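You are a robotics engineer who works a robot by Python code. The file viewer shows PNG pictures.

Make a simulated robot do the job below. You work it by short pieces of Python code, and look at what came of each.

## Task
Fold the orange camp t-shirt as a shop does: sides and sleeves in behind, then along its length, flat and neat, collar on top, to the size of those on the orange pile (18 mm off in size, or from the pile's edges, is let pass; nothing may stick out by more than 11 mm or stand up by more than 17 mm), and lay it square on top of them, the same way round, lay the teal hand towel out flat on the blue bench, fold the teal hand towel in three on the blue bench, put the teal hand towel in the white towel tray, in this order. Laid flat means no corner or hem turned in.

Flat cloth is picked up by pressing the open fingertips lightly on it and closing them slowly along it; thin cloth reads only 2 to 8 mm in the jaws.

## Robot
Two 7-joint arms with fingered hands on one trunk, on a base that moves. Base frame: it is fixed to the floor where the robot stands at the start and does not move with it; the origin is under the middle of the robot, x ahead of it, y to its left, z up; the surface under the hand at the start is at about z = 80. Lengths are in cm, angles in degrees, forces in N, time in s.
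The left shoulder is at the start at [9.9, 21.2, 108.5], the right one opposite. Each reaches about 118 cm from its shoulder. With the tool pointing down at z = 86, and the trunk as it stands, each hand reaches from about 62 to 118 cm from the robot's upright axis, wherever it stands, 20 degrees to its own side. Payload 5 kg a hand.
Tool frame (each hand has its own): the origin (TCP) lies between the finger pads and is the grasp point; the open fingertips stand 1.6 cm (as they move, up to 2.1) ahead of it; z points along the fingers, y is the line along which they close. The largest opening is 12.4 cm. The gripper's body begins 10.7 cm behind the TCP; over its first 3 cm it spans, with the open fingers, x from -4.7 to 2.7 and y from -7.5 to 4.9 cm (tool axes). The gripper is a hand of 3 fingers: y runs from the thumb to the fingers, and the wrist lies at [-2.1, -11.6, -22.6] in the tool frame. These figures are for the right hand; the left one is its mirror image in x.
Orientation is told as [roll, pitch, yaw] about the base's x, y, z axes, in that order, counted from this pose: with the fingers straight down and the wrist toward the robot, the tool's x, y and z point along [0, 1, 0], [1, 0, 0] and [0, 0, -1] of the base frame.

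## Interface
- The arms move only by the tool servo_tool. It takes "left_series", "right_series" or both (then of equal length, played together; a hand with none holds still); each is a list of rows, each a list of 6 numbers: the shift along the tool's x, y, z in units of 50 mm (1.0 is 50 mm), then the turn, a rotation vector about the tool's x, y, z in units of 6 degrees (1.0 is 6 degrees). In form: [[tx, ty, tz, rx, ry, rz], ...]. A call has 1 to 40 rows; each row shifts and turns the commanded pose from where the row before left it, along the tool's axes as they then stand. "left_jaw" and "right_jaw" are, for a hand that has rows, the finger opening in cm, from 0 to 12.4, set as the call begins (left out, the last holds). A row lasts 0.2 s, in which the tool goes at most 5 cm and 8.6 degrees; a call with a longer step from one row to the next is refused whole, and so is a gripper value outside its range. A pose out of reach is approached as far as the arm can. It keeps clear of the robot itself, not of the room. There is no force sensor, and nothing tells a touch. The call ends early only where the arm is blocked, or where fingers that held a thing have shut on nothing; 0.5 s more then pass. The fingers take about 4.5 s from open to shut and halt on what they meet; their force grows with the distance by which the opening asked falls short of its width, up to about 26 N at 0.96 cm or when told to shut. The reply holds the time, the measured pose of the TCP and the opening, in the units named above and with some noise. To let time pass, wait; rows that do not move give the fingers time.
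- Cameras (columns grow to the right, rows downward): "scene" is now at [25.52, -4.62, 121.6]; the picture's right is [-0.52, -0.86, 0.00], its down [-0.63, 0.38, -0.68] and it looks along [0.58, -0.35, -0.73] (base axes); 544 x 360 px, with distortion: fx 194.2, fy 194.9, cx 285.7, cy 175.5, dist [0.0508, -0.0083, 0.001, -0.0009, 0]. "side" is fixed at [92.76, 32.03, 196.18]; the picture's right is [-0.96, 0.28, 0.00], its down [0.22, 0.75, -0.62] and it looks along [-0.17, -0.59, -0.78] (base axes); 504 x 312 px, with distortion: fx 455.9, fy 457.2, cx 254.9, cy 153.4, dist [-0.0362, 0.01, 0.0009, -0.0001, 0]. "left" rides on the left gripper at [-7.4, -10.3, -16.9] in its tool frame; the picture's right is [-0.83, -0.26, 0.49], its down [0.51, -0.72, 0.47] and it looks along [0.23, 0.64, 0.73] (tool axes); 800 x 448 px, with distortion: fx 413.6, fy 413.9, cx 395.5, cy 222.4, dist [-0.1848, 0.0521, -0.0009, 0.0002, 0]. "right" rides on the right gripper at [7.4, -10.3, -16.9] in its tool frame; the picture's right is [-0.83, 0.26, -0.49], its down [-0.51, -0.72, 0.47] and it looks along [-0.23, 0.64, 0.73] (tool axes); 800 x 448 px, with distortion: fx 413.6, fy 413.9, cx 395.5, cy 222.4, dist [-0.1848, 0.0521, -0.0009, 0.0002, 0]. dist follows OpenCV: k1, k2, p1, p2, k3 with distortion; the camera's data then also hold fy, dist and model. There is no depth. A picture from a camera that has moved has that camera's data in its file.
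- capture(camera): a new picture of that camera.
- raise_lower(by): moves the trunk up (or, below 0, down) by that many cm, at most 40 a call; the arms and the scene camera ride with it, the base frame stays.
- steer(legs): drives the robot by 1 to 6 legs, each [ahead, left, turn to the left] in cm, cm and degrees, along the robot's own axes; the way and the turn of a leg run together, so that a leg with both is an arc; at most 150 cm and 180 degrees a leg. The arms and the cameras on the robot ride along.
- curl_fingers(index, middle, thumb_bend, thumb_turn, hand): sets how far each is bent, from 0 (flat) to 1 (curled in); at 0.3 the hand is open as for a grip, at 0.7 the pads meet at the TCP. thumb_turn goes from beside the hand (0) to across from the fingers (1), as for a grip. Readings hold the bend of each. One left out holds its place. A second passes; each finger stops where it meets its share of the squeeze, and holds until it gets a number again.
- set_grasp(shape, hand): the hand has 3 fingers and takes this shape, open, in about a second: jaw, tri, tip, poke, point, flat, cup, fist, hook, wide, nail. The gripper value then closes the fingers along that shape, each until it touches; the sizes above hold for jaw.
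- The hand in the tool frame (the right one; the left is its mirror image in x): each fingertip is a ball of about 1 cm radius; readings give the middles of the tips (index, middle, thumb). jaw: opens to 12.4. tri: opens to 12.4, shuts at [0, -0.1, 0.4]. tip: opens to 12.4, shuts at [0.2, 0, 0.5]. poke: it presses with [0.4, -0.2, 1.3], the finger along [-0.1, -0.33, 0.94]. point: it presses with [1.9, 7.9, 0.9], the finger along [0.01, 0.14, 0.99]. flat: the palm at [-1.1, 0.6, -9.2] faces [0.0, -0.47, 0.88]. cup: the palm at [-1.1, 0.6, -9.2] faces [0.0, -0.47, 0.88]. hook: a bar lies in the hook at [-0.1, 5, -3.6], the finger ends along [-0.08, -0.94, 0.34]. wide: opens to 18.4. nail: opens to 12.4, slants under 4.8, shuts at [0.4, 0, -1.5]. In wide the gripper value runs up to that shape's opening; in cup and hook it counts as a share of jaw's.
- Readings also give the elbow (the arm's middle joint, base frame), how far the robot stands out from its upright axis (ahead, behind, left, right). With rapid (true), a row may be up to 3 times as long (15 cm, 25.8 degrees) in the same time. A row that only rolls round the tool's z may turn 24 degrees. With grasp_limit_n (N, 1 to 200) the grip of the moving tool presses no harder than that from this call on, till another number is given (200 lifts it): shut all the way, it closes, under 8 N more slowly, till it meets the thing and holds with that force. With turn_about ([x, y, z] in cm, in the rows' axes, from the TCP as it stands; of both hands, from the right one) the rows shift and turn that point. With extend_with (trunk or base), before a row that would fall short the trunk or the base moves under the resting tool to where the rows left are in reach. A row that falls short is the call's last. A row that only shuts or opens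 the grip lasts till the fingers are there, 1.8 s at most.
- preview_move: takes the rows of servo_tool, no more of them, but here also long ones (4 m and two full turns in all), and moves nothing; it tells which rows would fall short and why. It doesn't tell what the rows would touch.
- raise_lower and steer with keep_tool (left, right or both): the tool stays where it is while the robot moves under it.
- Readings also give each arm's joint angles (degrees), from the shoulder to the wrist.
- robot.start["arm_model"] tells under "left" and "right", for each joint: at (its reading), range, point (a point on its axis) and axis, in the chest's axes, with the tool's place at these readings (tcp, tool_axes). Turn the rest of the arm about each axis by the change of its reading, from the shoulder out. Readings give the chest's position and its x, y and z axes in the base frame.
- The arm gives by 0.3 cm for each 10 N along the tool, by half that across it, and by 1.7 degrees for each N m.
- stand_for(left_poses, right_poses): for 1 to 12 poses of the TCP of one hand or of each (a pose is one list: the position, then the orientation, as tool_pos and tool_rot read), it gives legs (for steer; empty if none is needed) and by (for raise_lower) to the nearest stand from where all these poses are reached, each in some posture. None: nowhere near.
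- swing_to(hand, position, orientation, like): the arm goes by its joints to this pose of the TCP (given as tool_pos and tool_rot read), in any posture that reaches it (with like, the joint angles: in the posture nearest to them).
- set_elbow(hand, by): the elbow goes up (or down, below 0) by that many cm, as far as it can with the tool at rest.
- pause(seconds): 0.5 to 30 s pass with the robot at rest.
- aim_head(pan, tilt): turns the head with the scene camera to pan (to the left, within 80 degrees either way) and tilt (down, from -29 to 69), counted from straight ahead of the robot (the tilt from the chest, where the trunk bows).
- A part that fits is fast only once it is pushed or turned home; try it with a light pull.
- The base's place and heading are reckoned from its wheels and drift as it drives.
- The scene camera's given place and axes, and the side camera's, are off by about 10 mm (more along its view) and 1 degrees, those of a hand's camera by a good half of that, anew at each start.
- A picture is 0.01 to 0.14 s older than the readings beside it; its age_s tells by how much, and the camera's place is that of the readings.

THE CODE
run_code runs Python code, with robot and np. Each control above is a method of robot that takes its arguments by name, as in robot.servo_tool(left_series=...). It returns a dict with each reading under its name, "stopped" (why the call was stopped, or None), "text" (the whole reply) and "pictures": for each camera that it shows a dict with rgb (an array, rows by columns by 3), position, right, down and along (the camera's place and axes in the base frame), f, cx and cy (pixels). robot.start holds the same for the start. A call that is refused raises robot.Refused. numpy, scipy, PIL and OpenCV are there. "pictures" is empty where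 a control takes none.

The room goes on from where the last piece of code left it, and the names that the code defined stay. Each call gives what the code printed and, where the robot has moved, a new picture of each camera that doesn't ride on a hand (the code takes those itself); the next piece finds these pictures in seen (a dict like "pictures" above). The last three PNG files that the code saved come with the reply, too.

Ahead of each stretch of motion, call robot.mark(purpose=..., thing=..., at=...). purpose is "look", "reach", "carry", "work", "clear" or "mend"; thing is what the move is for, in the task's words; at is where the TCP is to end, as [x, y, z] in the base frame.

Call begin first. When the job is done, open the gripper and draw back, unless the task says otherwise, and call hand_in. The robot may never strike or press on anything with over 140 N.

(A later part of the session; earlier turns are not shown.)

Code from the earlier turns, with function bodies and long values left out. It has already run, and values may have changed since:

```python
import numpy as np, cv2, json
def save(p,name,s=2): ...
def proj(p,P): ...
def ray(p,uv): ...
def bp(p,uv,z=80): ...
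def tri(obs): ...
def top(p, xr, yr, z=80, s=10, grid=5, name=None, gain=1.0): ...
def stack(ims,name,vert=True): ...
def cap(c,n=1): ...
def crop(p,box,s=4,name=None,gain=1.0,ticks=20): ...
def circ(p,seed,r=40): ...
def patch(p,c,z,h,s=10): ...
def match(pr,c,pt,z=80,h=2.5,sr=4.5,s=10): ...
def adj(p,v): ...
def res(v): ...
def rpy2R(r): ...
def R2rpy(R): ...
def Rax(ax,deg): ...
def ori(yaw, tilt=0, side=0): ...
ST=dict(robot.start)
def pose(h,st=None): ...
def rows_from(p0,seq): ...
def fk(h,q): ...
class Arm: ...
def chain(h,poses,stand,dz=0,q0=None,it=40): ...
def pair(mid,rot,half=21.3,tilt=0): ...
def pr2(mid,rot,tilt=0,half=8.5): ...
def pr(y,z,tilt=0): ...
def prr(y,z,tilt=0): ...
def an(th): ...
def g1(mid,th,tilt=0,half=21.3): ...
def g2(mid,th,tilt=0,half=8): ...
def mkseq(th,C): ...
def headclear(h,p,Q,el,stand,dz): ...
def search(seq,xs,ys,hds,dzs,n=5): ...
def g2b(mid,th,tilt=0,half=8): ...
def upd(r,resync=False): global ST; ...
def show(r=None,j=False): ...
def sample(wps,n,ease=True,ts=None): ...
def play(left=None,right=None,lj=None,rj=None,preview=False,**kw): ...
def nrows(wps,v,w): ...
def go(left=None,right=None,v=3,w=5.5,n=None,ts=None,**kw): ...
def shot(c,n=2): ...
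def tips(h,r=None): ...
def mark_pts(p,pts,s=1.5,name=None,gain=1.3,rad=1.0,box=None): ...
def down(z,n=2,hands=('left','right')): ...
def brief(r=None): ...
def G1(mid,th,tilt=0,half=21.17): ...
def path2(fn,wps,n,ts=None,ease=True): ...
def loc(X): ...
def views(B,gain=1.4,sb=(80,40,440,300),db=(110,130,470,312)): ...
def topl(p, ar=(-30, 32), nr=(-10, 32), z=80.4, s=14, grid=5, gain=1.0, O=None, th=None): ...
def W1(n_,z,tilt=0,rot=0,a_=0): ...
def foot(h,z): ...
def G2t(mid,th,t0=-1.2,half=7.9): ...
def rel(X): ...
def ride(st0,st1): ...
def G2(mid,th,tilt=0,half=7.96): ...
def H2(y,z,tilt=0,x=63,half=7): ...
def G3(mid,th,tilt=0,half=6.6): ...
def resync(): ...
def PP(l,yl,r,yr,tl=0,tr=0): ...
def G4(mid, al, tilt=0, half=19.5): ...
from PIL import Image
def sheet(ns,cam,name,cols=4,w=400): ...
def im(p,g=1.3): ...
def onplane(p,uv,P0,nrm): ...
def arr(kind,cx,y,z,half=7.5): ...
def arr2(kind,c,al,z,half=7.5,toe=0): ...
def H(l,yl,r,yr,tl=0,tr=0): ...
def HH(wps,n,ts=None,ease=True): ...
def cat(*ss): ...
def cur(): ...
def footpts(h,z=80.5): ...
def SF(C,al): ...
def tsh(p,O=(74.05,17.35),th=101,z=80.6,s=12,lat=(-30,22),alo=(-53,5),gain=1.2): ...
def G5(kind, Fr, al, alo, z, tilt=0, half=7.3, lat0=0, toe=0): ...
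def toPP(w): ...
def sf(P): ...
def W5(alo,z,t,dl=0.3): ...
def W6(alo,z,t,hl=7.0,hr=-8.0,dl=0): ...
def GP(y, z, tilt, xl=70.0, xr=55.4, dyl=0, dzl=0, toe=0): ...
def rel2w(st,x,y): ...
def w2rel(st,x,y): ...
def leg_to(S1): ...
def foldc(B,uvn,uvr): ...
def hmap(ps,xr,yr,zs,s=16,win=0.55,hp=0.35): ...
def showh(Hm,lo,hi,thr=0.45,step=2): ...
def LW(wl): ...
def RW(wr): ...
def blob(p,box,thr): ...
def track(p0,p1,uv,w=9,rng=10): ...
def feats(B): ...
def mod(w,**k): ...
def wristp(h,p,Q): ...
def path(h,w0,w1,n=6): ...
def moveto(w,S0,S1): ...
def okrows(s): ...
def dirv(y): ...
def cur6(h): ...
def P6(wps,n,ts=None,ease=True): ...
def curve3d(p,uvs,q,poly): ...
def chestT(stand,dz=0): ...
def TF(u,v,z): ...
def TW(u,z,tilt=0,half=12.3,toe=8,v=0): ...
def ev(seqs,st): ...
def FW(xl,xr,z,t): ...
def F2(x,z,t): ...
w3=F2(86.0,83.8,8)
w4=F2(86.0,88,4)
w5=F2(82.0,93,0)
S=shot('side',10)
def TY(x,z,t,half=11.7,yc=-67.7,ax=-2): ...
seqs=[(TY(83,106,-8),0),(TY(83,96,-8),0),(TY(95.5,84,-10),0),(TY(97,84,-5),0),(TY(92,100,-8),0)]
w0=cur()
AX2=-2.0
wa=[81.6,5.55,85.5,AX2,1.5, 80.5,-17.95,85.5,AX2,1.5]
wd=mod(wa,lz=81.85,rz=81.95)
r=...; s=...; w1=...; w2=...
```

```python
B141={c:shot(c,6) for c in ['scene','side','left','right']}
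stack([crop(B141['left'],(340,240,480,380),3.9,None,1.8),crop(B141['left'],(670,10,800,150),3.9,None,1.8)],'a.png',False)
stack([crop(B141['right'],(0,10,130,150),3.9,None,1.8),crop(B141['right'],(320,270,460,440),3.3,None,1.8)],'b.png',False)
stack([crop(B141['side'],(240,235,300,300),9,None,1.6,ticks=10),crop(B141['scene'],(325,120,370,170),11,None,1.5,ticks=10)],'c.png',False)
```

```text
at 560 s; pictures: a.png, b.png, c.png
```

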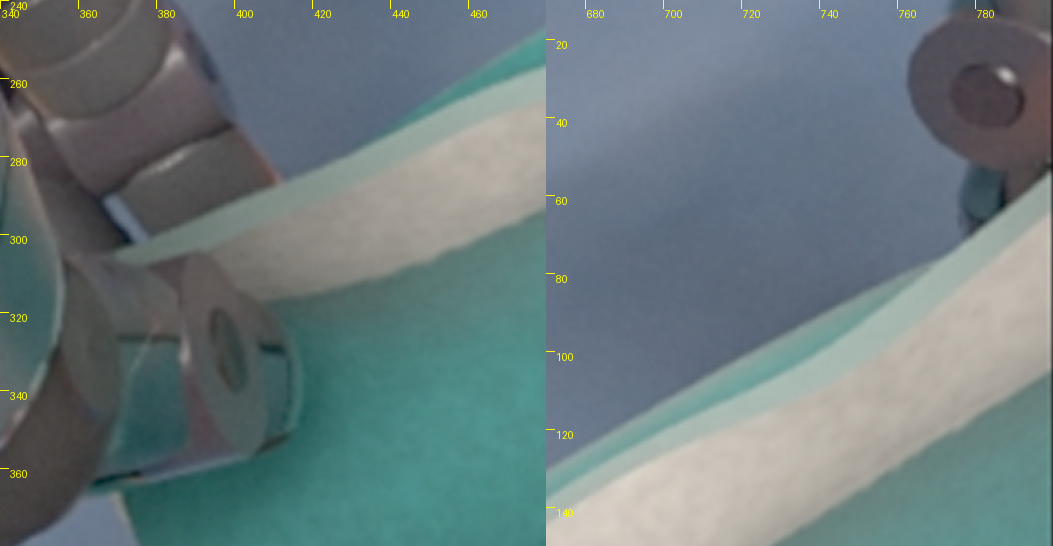

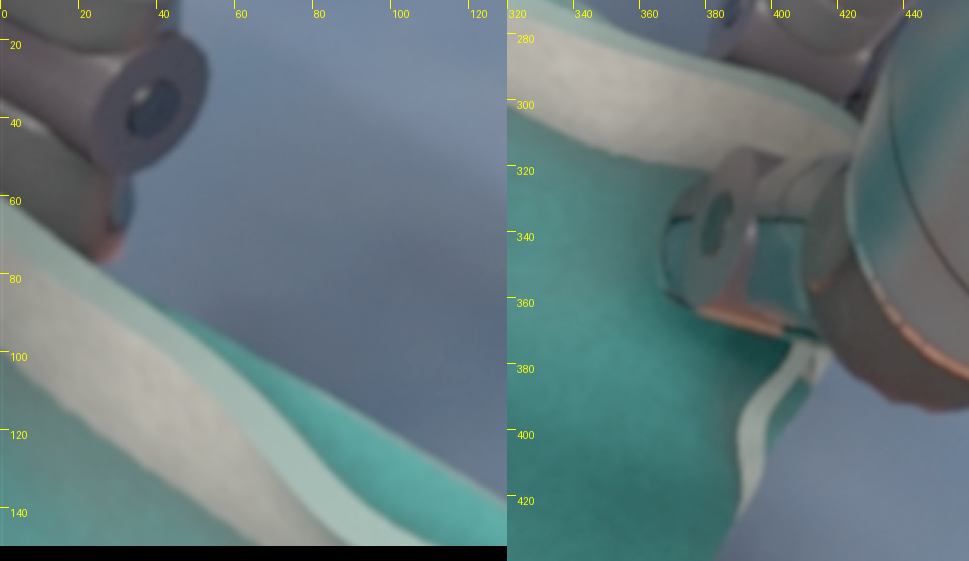

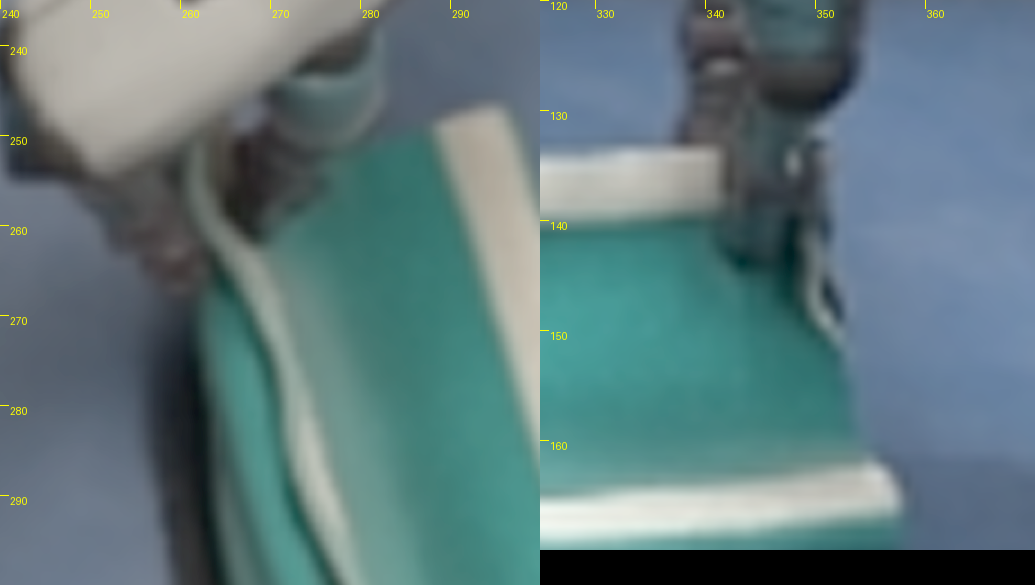

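```python
STY=(8,-26,-12); S0=ST['robot x, y, heading']
wt=TY(83,106,-6,half=11.75,ax=-2.3)
w2=moveto(wt[:5],STY,S0)+moveto(wt[5:],STY,S0); w0=cur(); print(np.round(w0,1),np.round(w2,1))
w1=mod(w0,lx=w0[0]-5.5,rx=w0[5]-5,lz=96,rz=96,lt=-2,rt=-2)
s=HH([w0,w1,w2],18); print(okrows(s),[round(float(np.linalg.norm(a[0]-b[0])),1) for a,b in zip(s['left'],s['right'])][::2])
r=play(**s,preview=True)
if r['text'].startswith('every row'):
    r=play(**s); show(j=True)
    B142={c:shot(c,2) for c in ['scene','side','left','right']}
    stack([im(B142['left'],1.3),im(B142['right'],1.3)],'a.png',True)
    stack([crop(B142['side'],(230,190,390,312),3.6,None,1.4),crop(B142['scene'],(220,50,380,190),3.2,None,1.3)],'b.png',False)
```

```text
[ 78.5   5.6  87.5  -2.    1.5  77.4 -18.   87.5  -2.    1.5] [ 7.02e+01 -1.00e-01  1.06e+02  1.78e+01 -6.00e+00  7.74e+01 -2.25e+01
  1.06e+02  1.78e+01 -6.00e+00]
0.31395052304279325 [23.5, 23.5, 23.5, 23.5, 23.5, 23.3, 23.2, 23.3, 23.4]
every row is in reach
left fingertips at the last pose, as now bent (base frame): [[71.1, -0.4, 105.8], [70.4, 1.7, 105.7], [68.8, -0.5, 105.6]]
right fingertips at the last pose, as now bent (base frame): [[77.9, -21.3, 105.4], [78.4, -23.9, 105.5], [75.9, -22.7, 105.4]]
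t 563.8 stopped None
left [70.24, -0.16, 106.22] [0.0, -6.3, 17.6] w 0.0 err [-0.01 -0.04  0.22] 0.4 [0.7, 0.71, 0.67, 1.0] ([144.2, 13.6, -88.8, 92.8, 64.3, -93.0, 86.7], [39.5, 38.39, 122.82])
right [77.5, -22.4, 105.99] [-0.1, -6.3, 17.7] w 0.0 err [ 0.06  0.11 -0.01] 0.3 [0.68, 0.71, 0.68, 1.0] ([-5.7, 123.0, 47.3, 96.5, 95.3, -47.6, 27.4], [27.81, -52.89, 127.59])
at 564 s; pictures: scene, side, a.png, b.png
```

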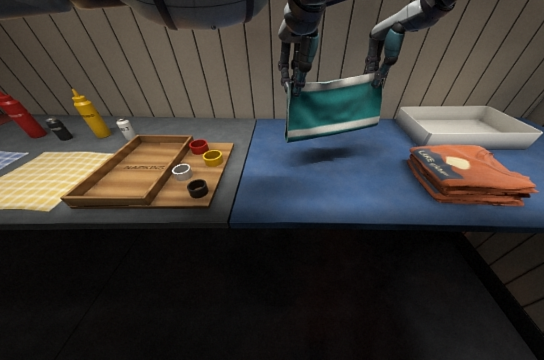

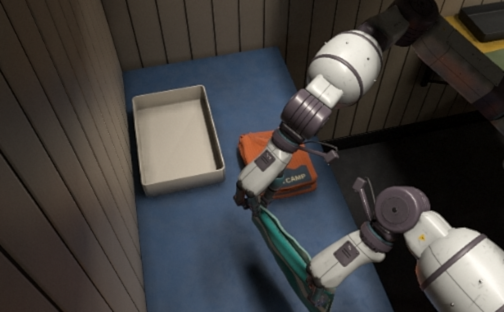

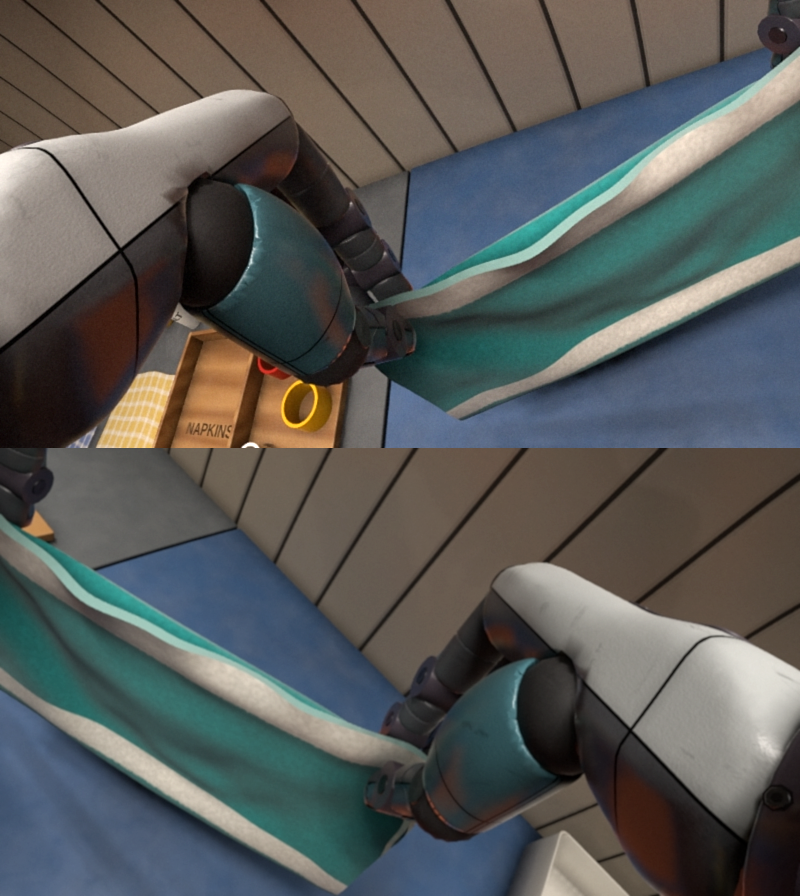

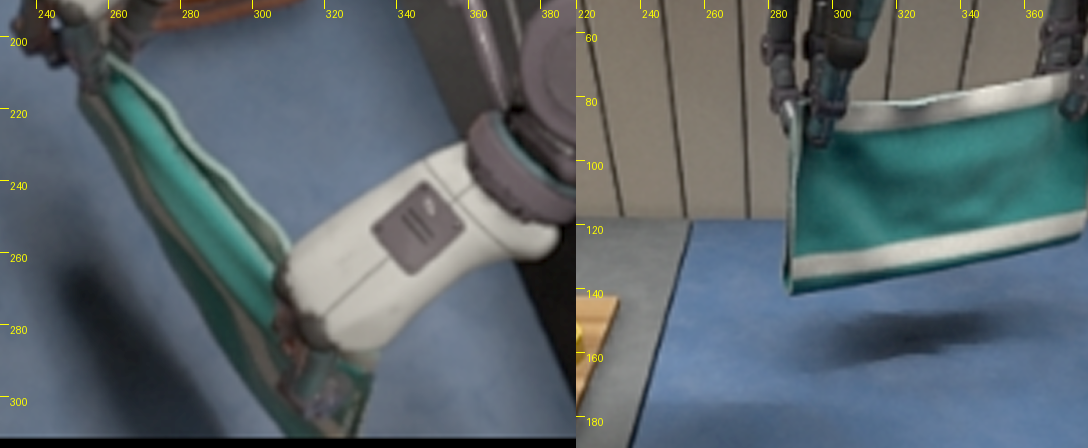

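```python
r=robot.steer(legs=[leg_to(STY)]); upd(r); resync(); print(r['stopped'],ST['robot x, y, heading'],np.round(cur(),1)); show(j=True)
B143={c:shot(c,3) for c in ['scene','side','left','right']}
stack([im(B143['left'],1.2),im(B143['right'],1.2)],'a.png',True)
stack([top(B143['left'],(72,110),(-94,-42),87.2,10,gain=1.0),top(B143['right'],(72,110),(-94,-42),87.2,10,gain=1.0)],'b.png',False)
stack([crop(B143['side'],(120,60,290,220),3.3,None,1.2),top(B143['scene'],(72,110),(-94,-42),87.2,10,gain=1.0)],'c.png',False)
```

```text
None [7.17, -25.17, -12.2] [ 83.2 -55.2 106.1  -2.2  -6.1  82.3 -78.5 106.   -2.1  -6.3]
t 567.9 stopped None
left [83.24, -55.23, 106.21] [-0.3, -6.1, -2.2] w 0.0 err [ 0.08 -0.05  0.08] 0.0 [0.7, 0.71, 0.68, 1.0] ([144.1, 13.6, -88.6, 92.7, 64.4, -92.9, 86.8], [67.41, -8.49, 122.72])
right [82.49, -78.54, 105.95] [-0.1, -6.3, -2.1] w 0.0 err [ 0.16 -0.02 -0.1 ] 0.0 [0.68, 0.71, 0.68, 1.0] ([-5.7, 122.9, 47.3, 96.6, 95.2, -47.5, 27.4], [25.31, -90.39, 127.6])
at 569 s; pictures: scene, side, a.png, b.png, c.png
```

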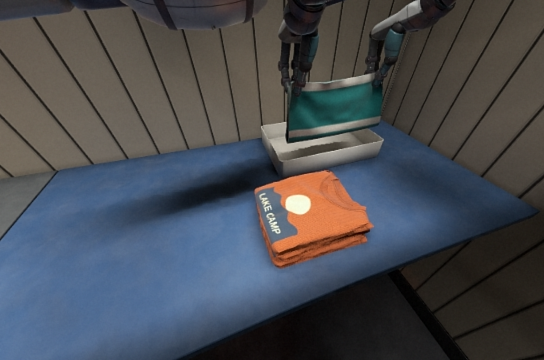

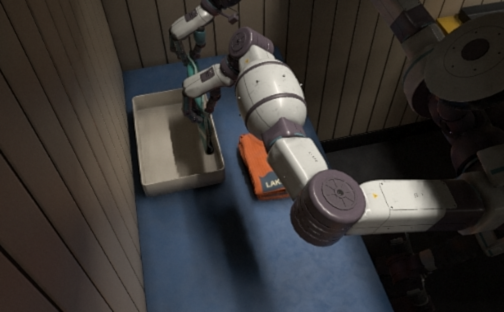

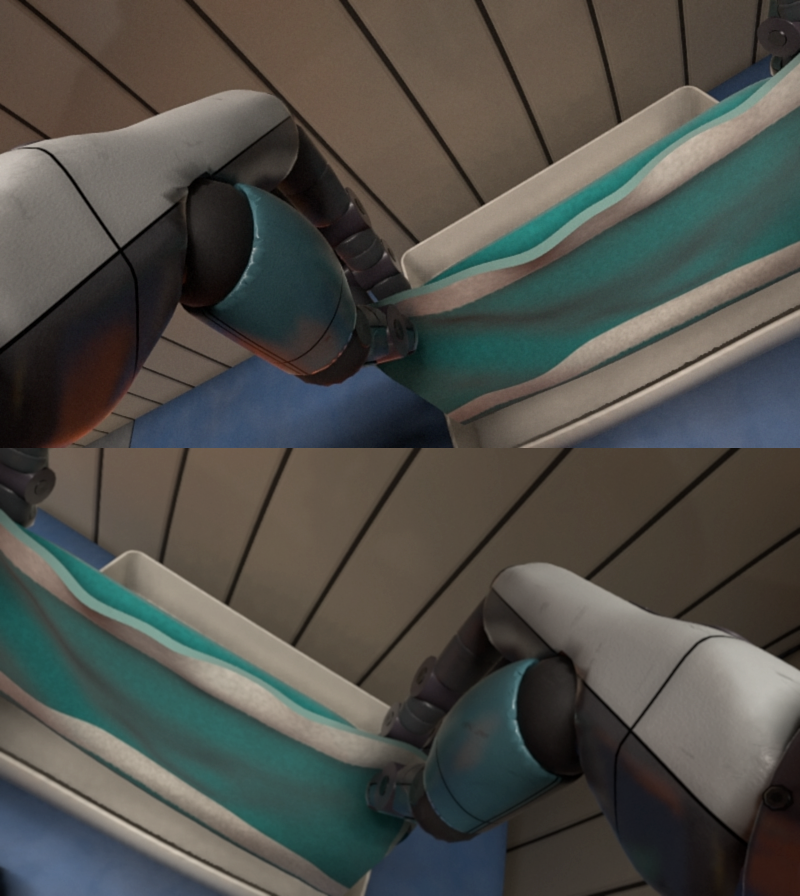

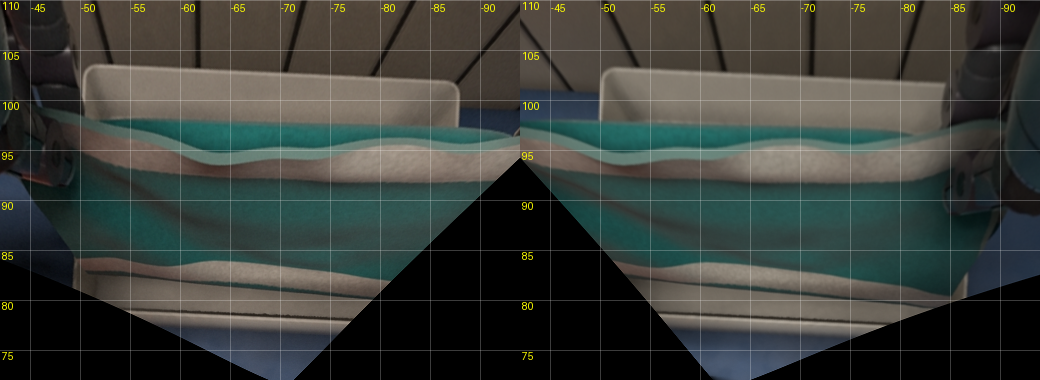

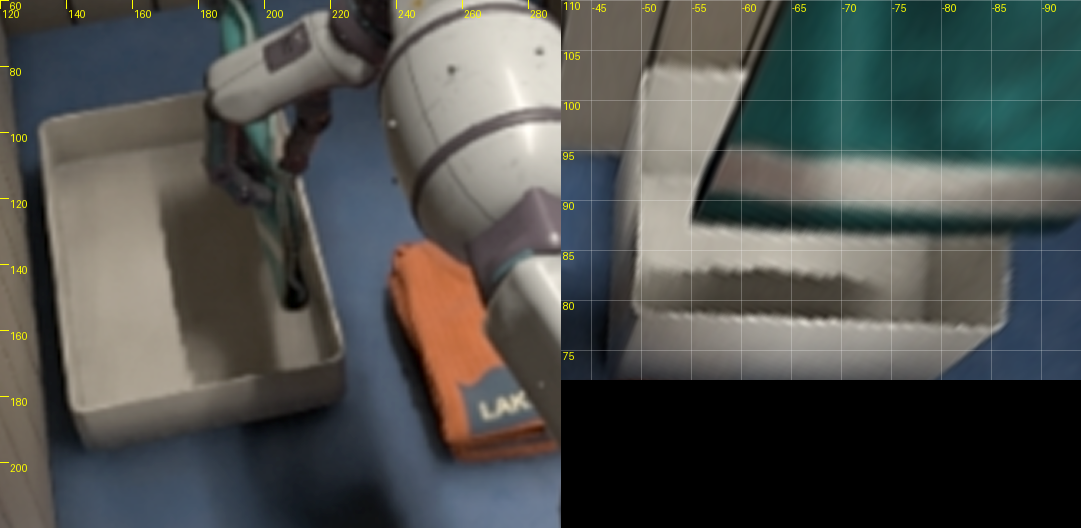

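```python
print(cur())
C1=shot('scene',3); C2=shot('left',2); C3=shot('right',2); C4=shot('side',3)
stack([im(C2),im(C3)],'h.png',True)
```

```text
[np.float64(83.16), np.float64(-55.18), np.float64(106.13), np.float64(-2.2318795094432744), np.float64(-6.099999999999234), np.float64(82.33), np.float64(-78.52000000000001), np.float64(106.05), np.float64(-2.110973442117256), np.float64(-6.299999999999237)]
at 569 s; pictures: h.png
```

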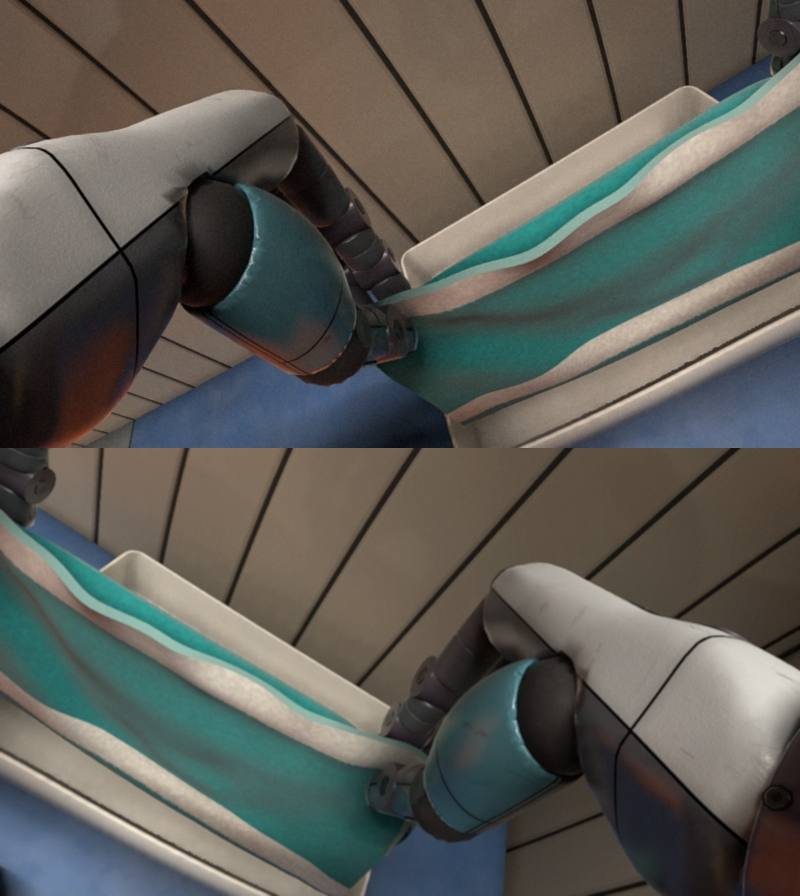

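```python
im(C1,1.2).resize((1088,720),Image.BICUBIC).save('s.png')
im(C4,1.2).resize((1008,624),Image.BICUBIC).save('d.png')
kw=dict(half=11.7,yc=-68.2,ax=-2.3)
s1=HH([cur(),TY(83.8,101,-6,**kw),TY(84.0,95,-6,**kw)],9)
print(okrows(s1)); play(**s1,preview=True)
print(tips('left'),tips('right'))
```

```text
0.321306824498738
every row is in reach
left fingertips at the last pose, as now bent (base frame): [[85.3, -57.1, 94.6], [85.2, -54.9, 94.6], [83.0, -56.4, 94.5]]
right fingertips at the last pose, as now bent (base frame): [[84.4, -79.1, 94.4], [84.0, -81.5, 94.5], [82.1, -79.7, 94.3]]
[[ 83.99567219 -55.76185467 105.8228435 ]
 [ 83.83697664 -53.62405908 105.8160804 ]
 [ 81.60044705 -55.03912135 105.61105805]] [[ 83.23161243 -77.71765418 105.43341666]
 [ 82.83350578 -80.18457947 105.4843154 ]
 [ 80.81323434 -78.29911116 105.35122667]]
at 569 s; pictures: scene, side, s.png, d.png
```

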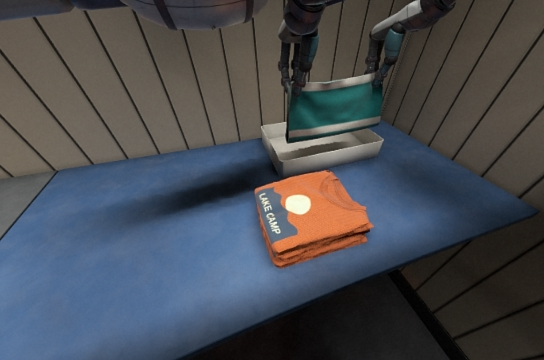

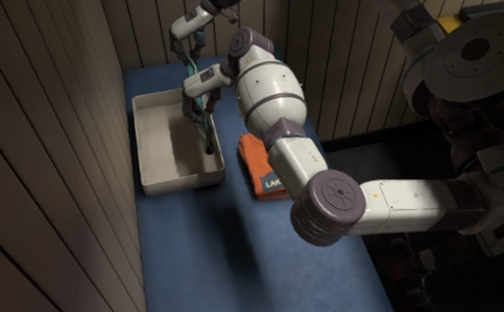

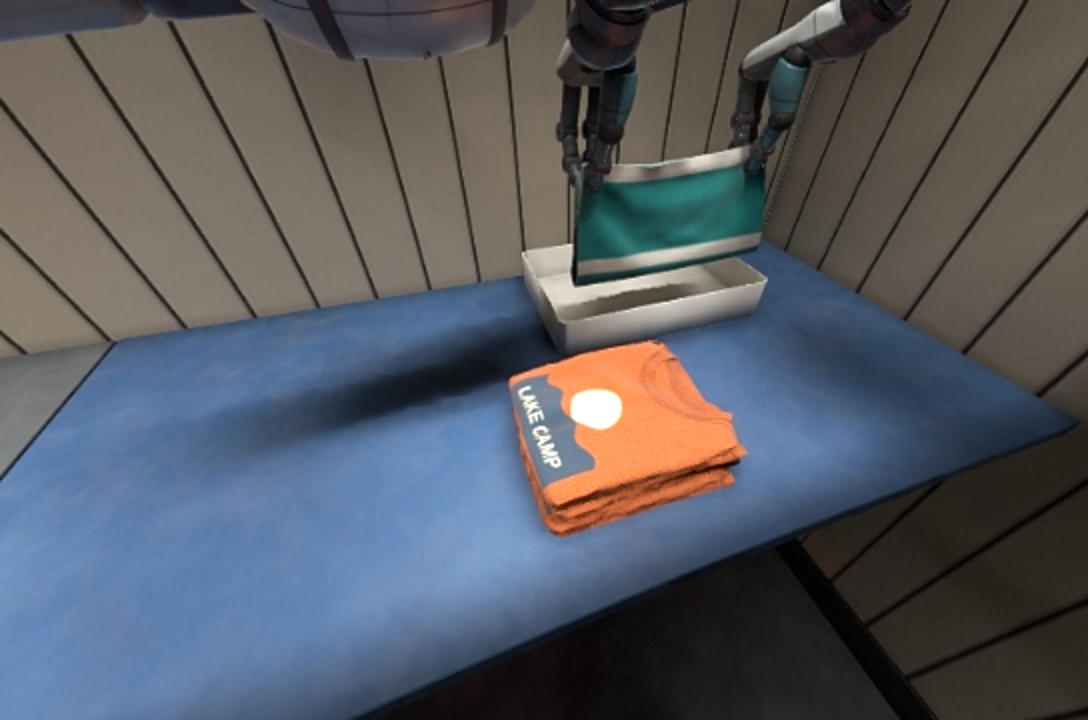

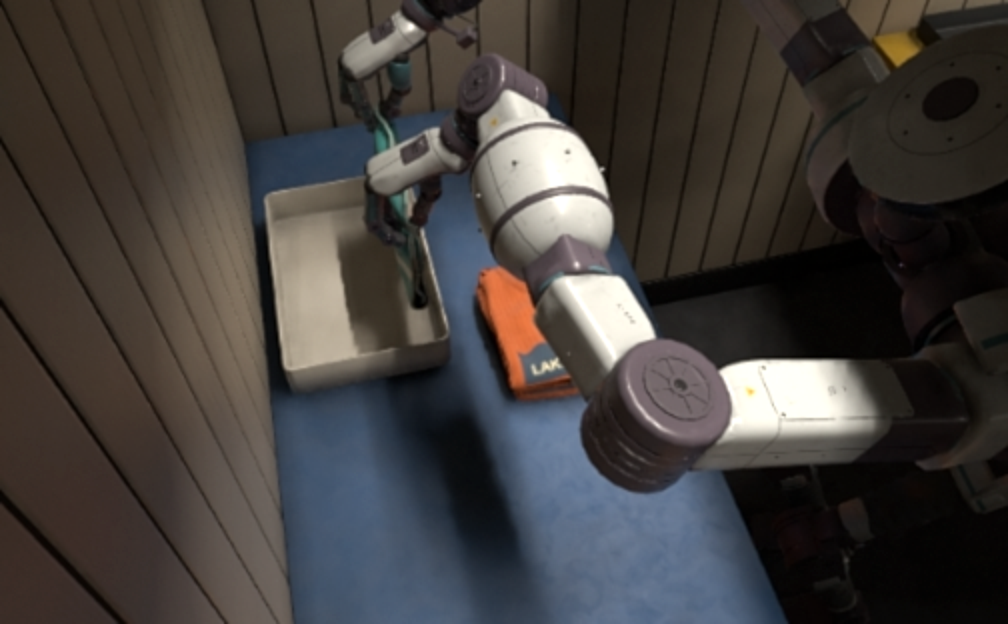

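```python
robot.mark(purpose="carry",thing="teal hand towel into the white towel tray",at=[95,-56.5,84])
r=play(**s1); show()
C5=shot('scene',3); C6=shot('left',2); C7=shot('right',2); C8=shot('side',3)
stack([im(C6),im(C7)],'h.png',True)
crop(C8,(110,60,270,220),6,'d.png',1.2); crop(C5,(240,60,400,200),6,'s.png',1.2)
```

```text
t 570.9 stopped None
left [84.55, -56.64, 95.01] [-0.3, -6.1, -2.2] w 0.0 err [ 0.08 -0.14  0.01] 0.3 [0.7, 0.71, 0.68, 1.0] 
right [83.7, -79.98, 94.86] [-0.1, -6.3, -2.1] w 0.0 err [ 0.17 -0.08 -0.14] 0.4 [0.68, 0.71, 0.68, 1.0]
at 571 s; pictures: scene, side, h.png, d.png, s.png
```

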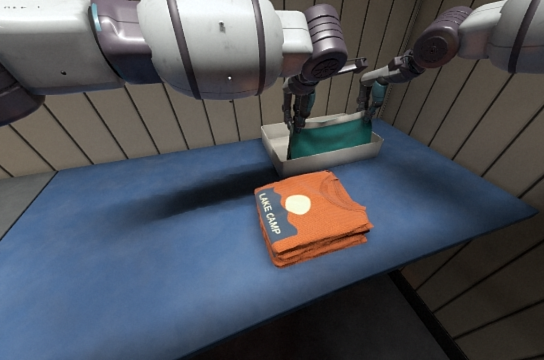

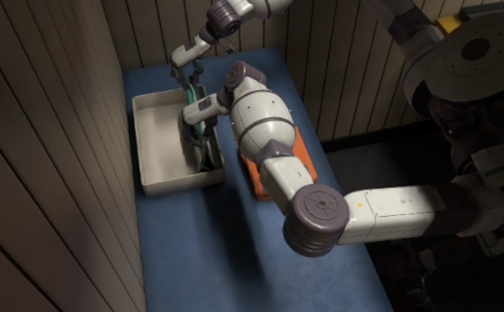

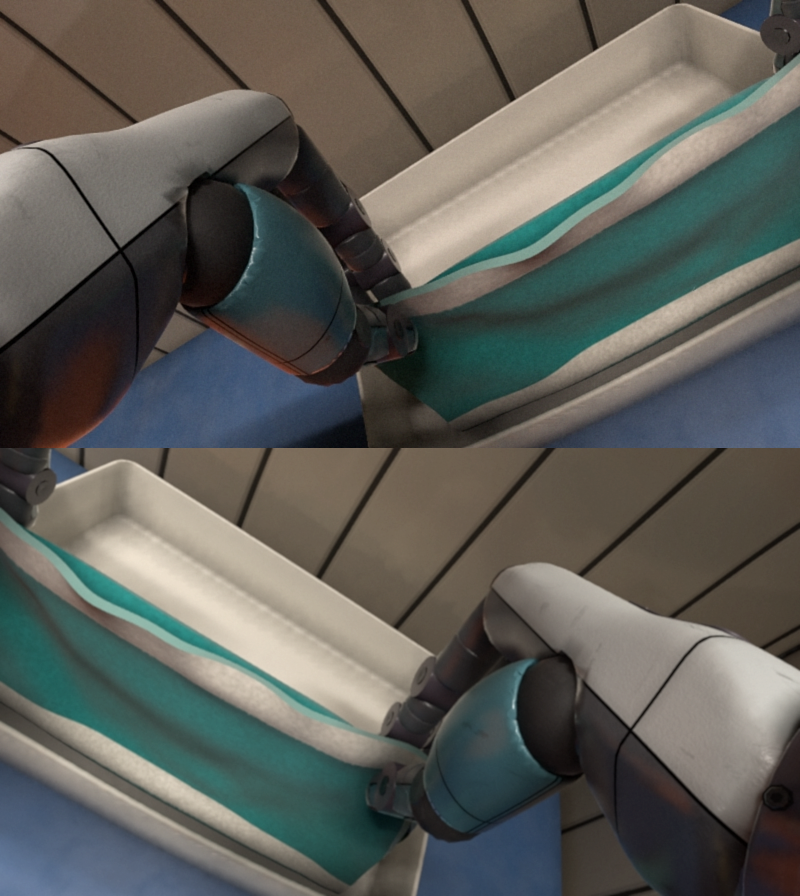

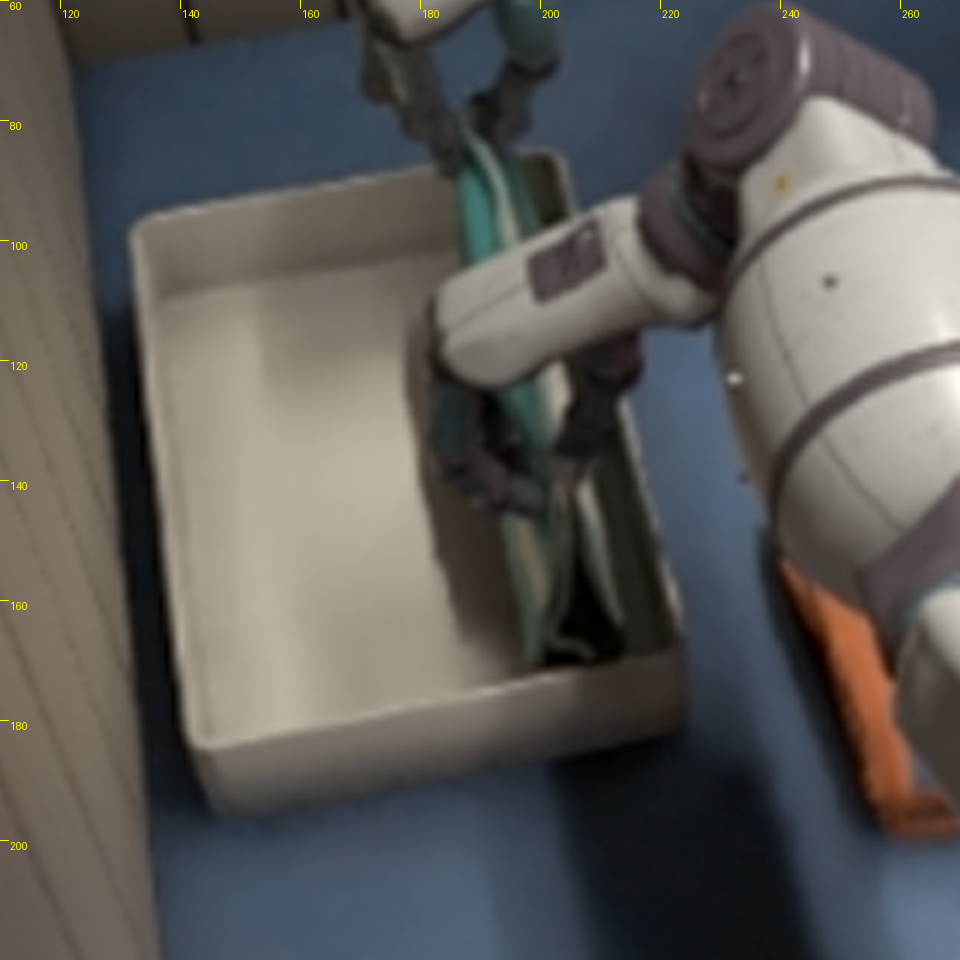

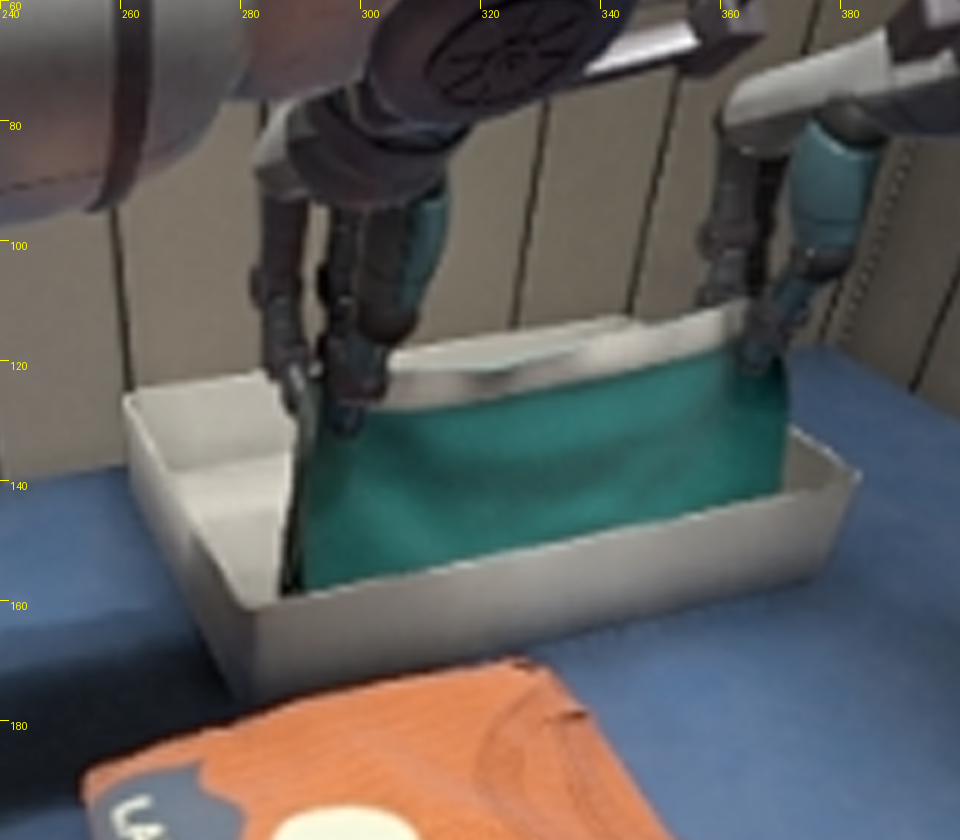

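```python
for uv in [(199.5,171),(213.5,168),(208,169.5)]:
    print(uv,[bp(C8,uv,z).round(1) for z in (81,82.5,84)])
for uv in [(143.5,184.5),(222.5,166.5),(132.5,98.5),(203,86)]:
    print('rim',uv,bp(C8,uv,87.2).round(1))
print(proj(C8,tips('left')),proj(C8,tips('right')))
crop(C8,(180,125,230,185),16,'d.png',1.6,10)
stack([crop(C6,(340,280,640,448),3,None,1.5),crop(C7,(160,280,460,448),3,None,1.5)],'h.png',True)
```

```text
(199.5, 171) [array([[ 86.4, -54.3,  81. ]]), array([[ 86.5, -53.2,  82.5]]), array([[ 86.6, -52.1,  84. ]])]
(213.5, 168) [array([[ 81.9, -54.2,  81. ]]), array([[ 82.1, -53.1,  82.5]]), array([[ 82.2, -52. ,  84. ]])]
(208, 169.5) [array([[ 83.7, -54.1,  81. ]]), array([[ 83.8, -53. ,  82.5]]), array([[ 84. , -51.9,  84. ]])]
rim (143.5, 184.5) [[103.5 -49.6  87.2]]
rim (222.5, 166.5) [[ 79.8 -49.3  87.2]]
rim (132.5, 98.5) [[102.3 -86.1  87.2]]
rim (203, 86) [[ 78.  -85.1  87.2]]
[[196.53445523 135.20705734]
 [198.5730814  140.43360715]
 [205.06876726 135.68606481]] [[185.35557559  85.9165433 ]
 [185.10425283  80.58279275]
 [192.33594635  83.43719788]]
at 571 s; pictures: d.png, h.png
```

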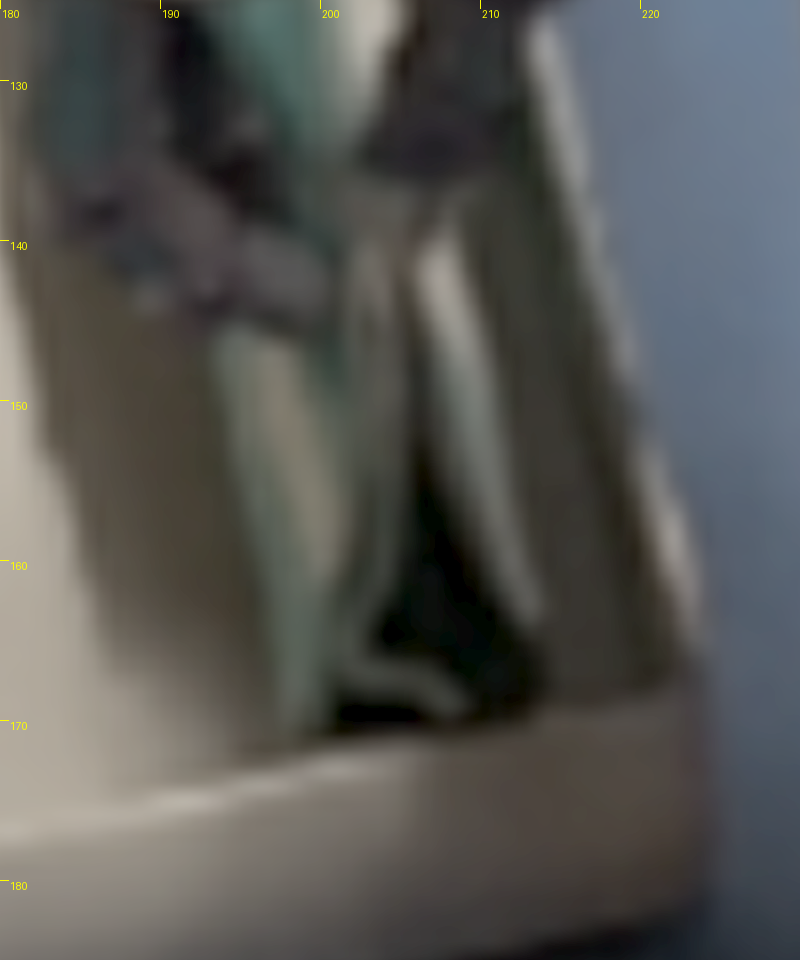

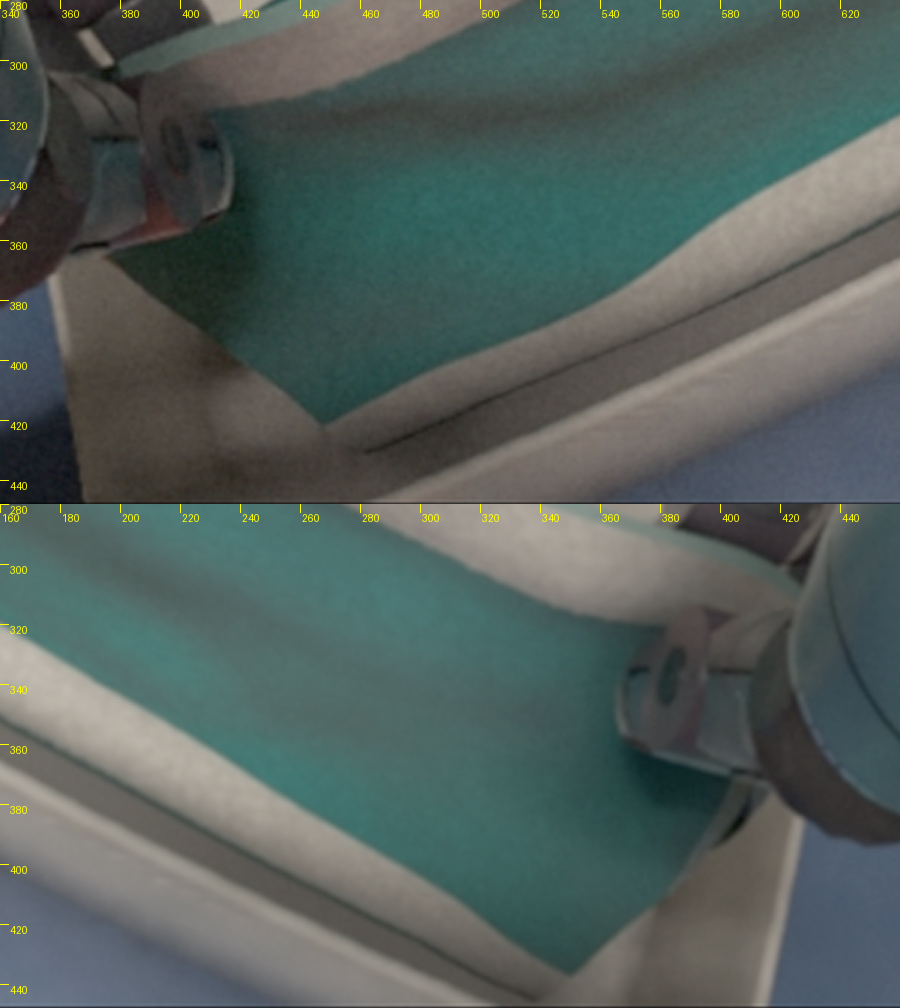

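```python
s2=HH([cur(),TY(87,92.8,-6,**kw),TY(91,89.2,-7,**kw),TY(93.6,86,-8,**kw),TY(94.8,83.8,-8,**kw)],14)
print(okrows(s2)); pr=play(**s2,preview=True)
if pr['text'].startswith('every row'):
    r=play(**s2); show()
C9=shot('scene',3); C10=shot('left',2); C11=shot('right',2); C12=shot('side',3)
stack([im(C10),im(C11)],'h.png',True)
crop(C12,(110,60,270,220),6,'d.png',1.2); crop(C9,(240,60,400,200),6,'s.png',1.2)
```

```text
0.2863510031646819
every row is in reach
left fingertips at the last pose, as now bent (base frame): [[96.1, -57.1, 83.5], [96.0, -54.9, 83.4], [93.9, -56.4, 83.2]]
right fingertips at the last pose, as now bent (base frame): [[95.2, -79.1, 83.2], [94.8, -81.6, 83.3], [92.9, -79.7, 83.1]]
t 574.3 stopped None
left [95.32, -56.56, 83.84] [0.2, -7.8, -2.2] w 0.0 err [ 0.05 -0.06  0.04] 0.3 [0.7, 0.71, 0.68, 1.0] 
right [94.47, -79.94, 83.82] [0.1, -8.2, -2.3] w 0.0 err [ 0.14 -0.04  0.02] 0.2 [0.68, 0.71, 0.68, 1.0]
at 574 s; pictures: scene, side, h.png, d.png, s.png
```

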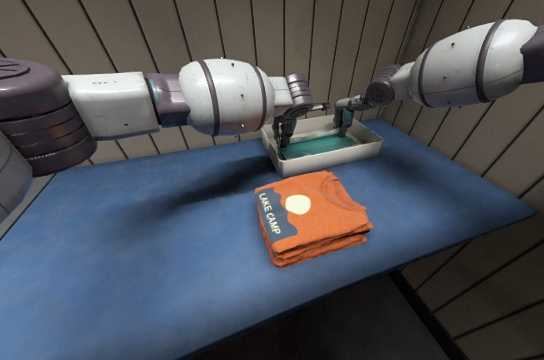

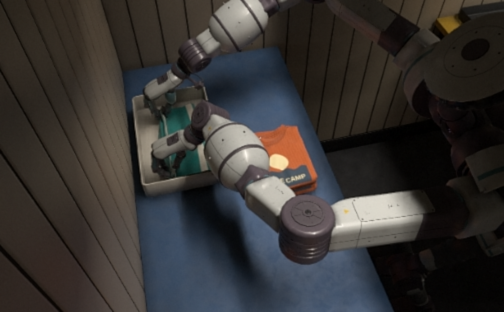

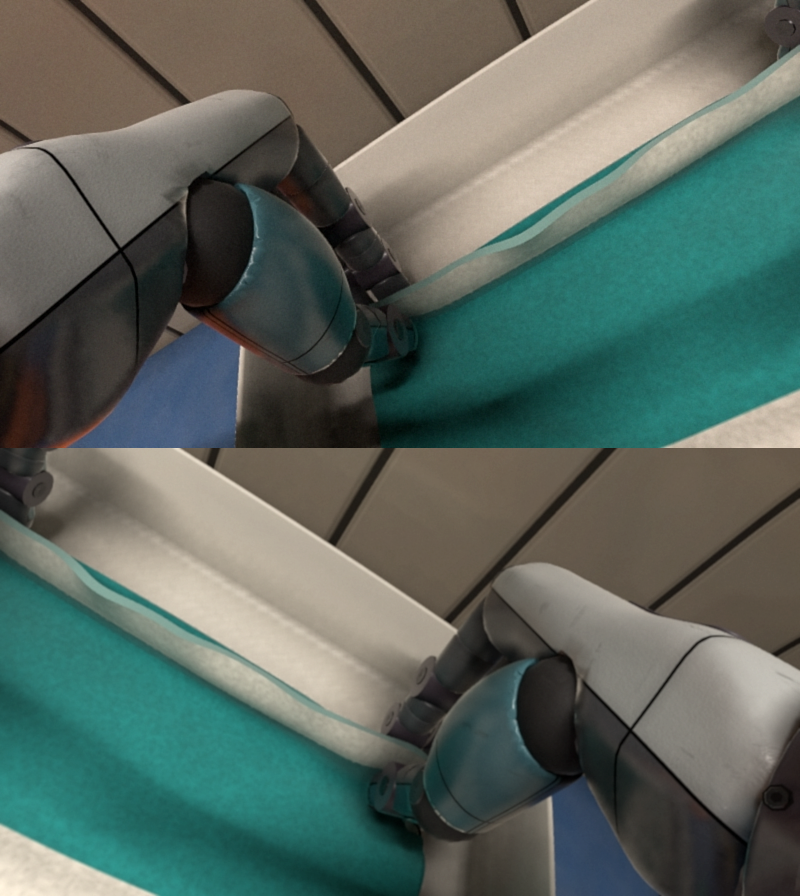

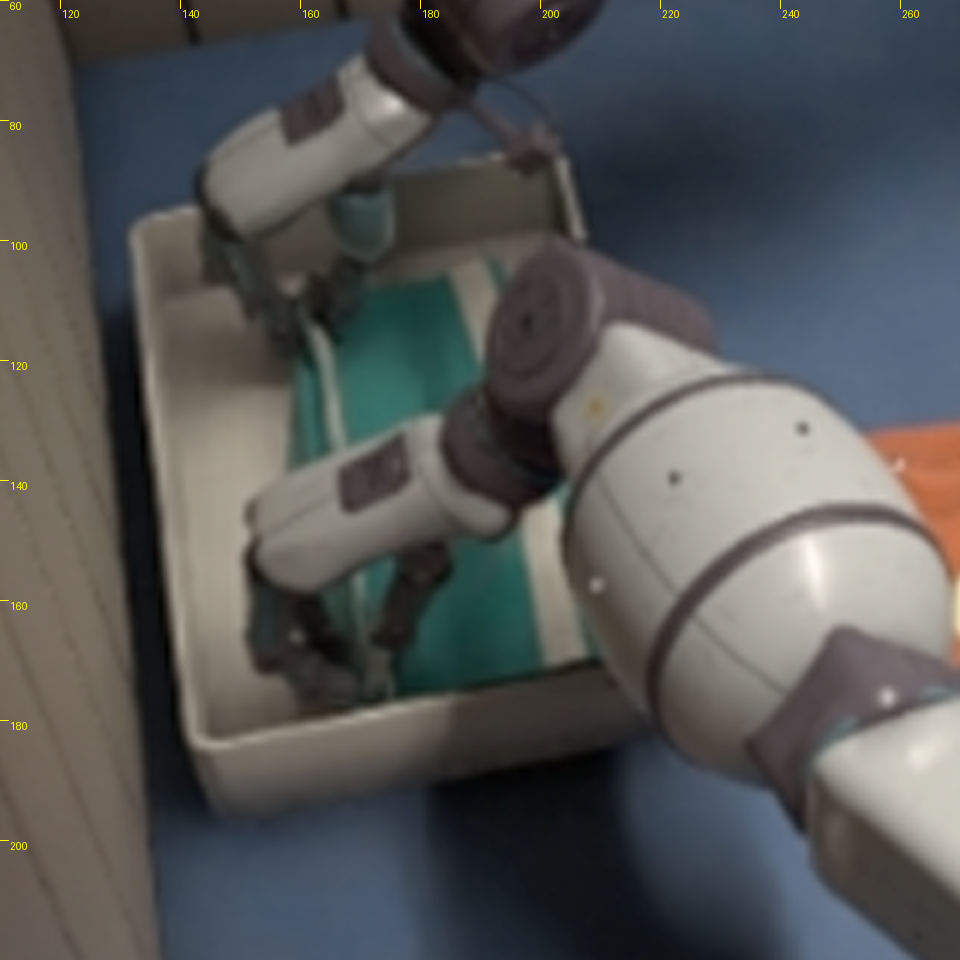

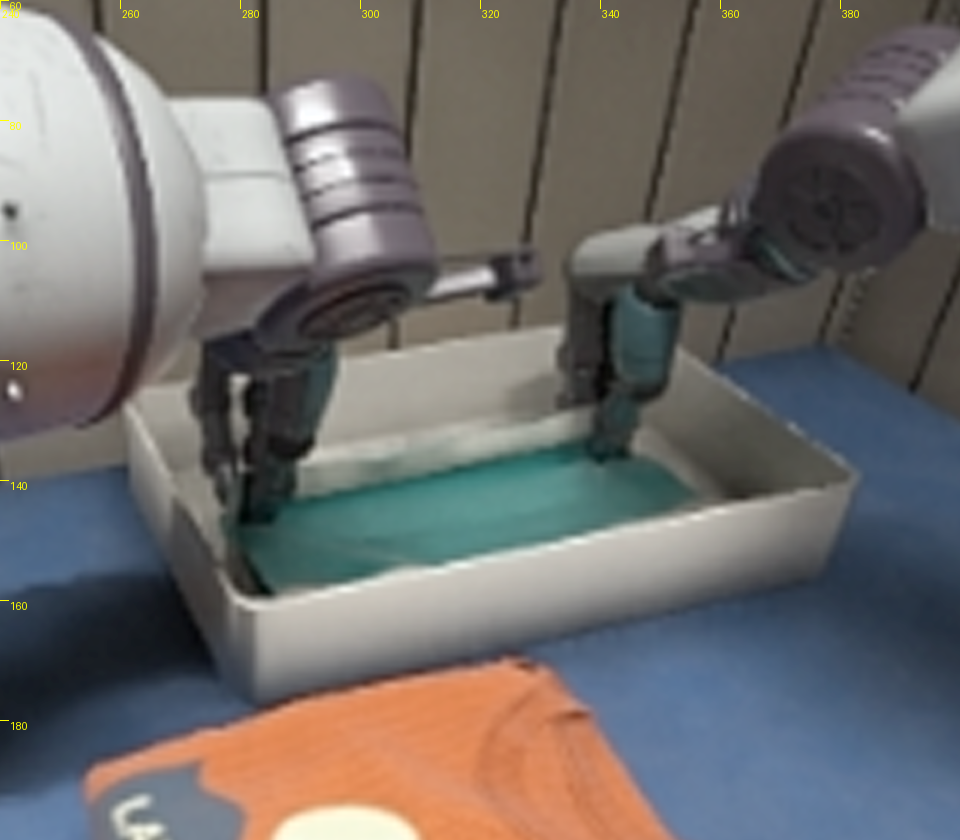

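```python
robot.mark(purpose="clear",thing="teal hand towel in the white towel tray",at=[96.4,-56.5,83.6])
s3=HH([cur(),TY(96.0,83.5,-9,**kw)],7,ease=False)
r=play(**s3,lj=3.6,rj=3.6); show()
print(tips('left').round(1),tips('right').round(1))
C13=shot('scene',3); C14=shot('left',2); C15=shot('right',2); C16=shot('side',3)
stack([im(C14),im(C15)],'h.png',True)
crop(C16,(110,60,270,220),6,'d.png',1.2); crop(C13,(240,60,400,200),6,'s.png',1.2)
```

```text
t 576.9 stopped None
left [96.54, -56.56, 83.57] [-0.1, -8.7, -2.2] w 3.71 err [ 0.07 -0.06  0.07] 0.3 [0.59, 0.58, 0.58, 1.0] 
right [95.57, -79.94, 83.57] [-0.1, -8.5, -2.2] w 3.33 err [ 0.04 -0.04  0.07] 0.5 [0.58, 0.58, 0.6, 1.0] 
[[ 99.3 -57.5  83.4]
 [ 99.5 -55.2  83.5]
 [ 93.8 -56.5  82.9]] [[ 98.4 -79.3  83.4]
 [ 98.4 -81.6  83.5]
 [ 92.9 -79.8  82.9]]
at 577 s; pictures: scene, side, h.png, d.png, s.png
```

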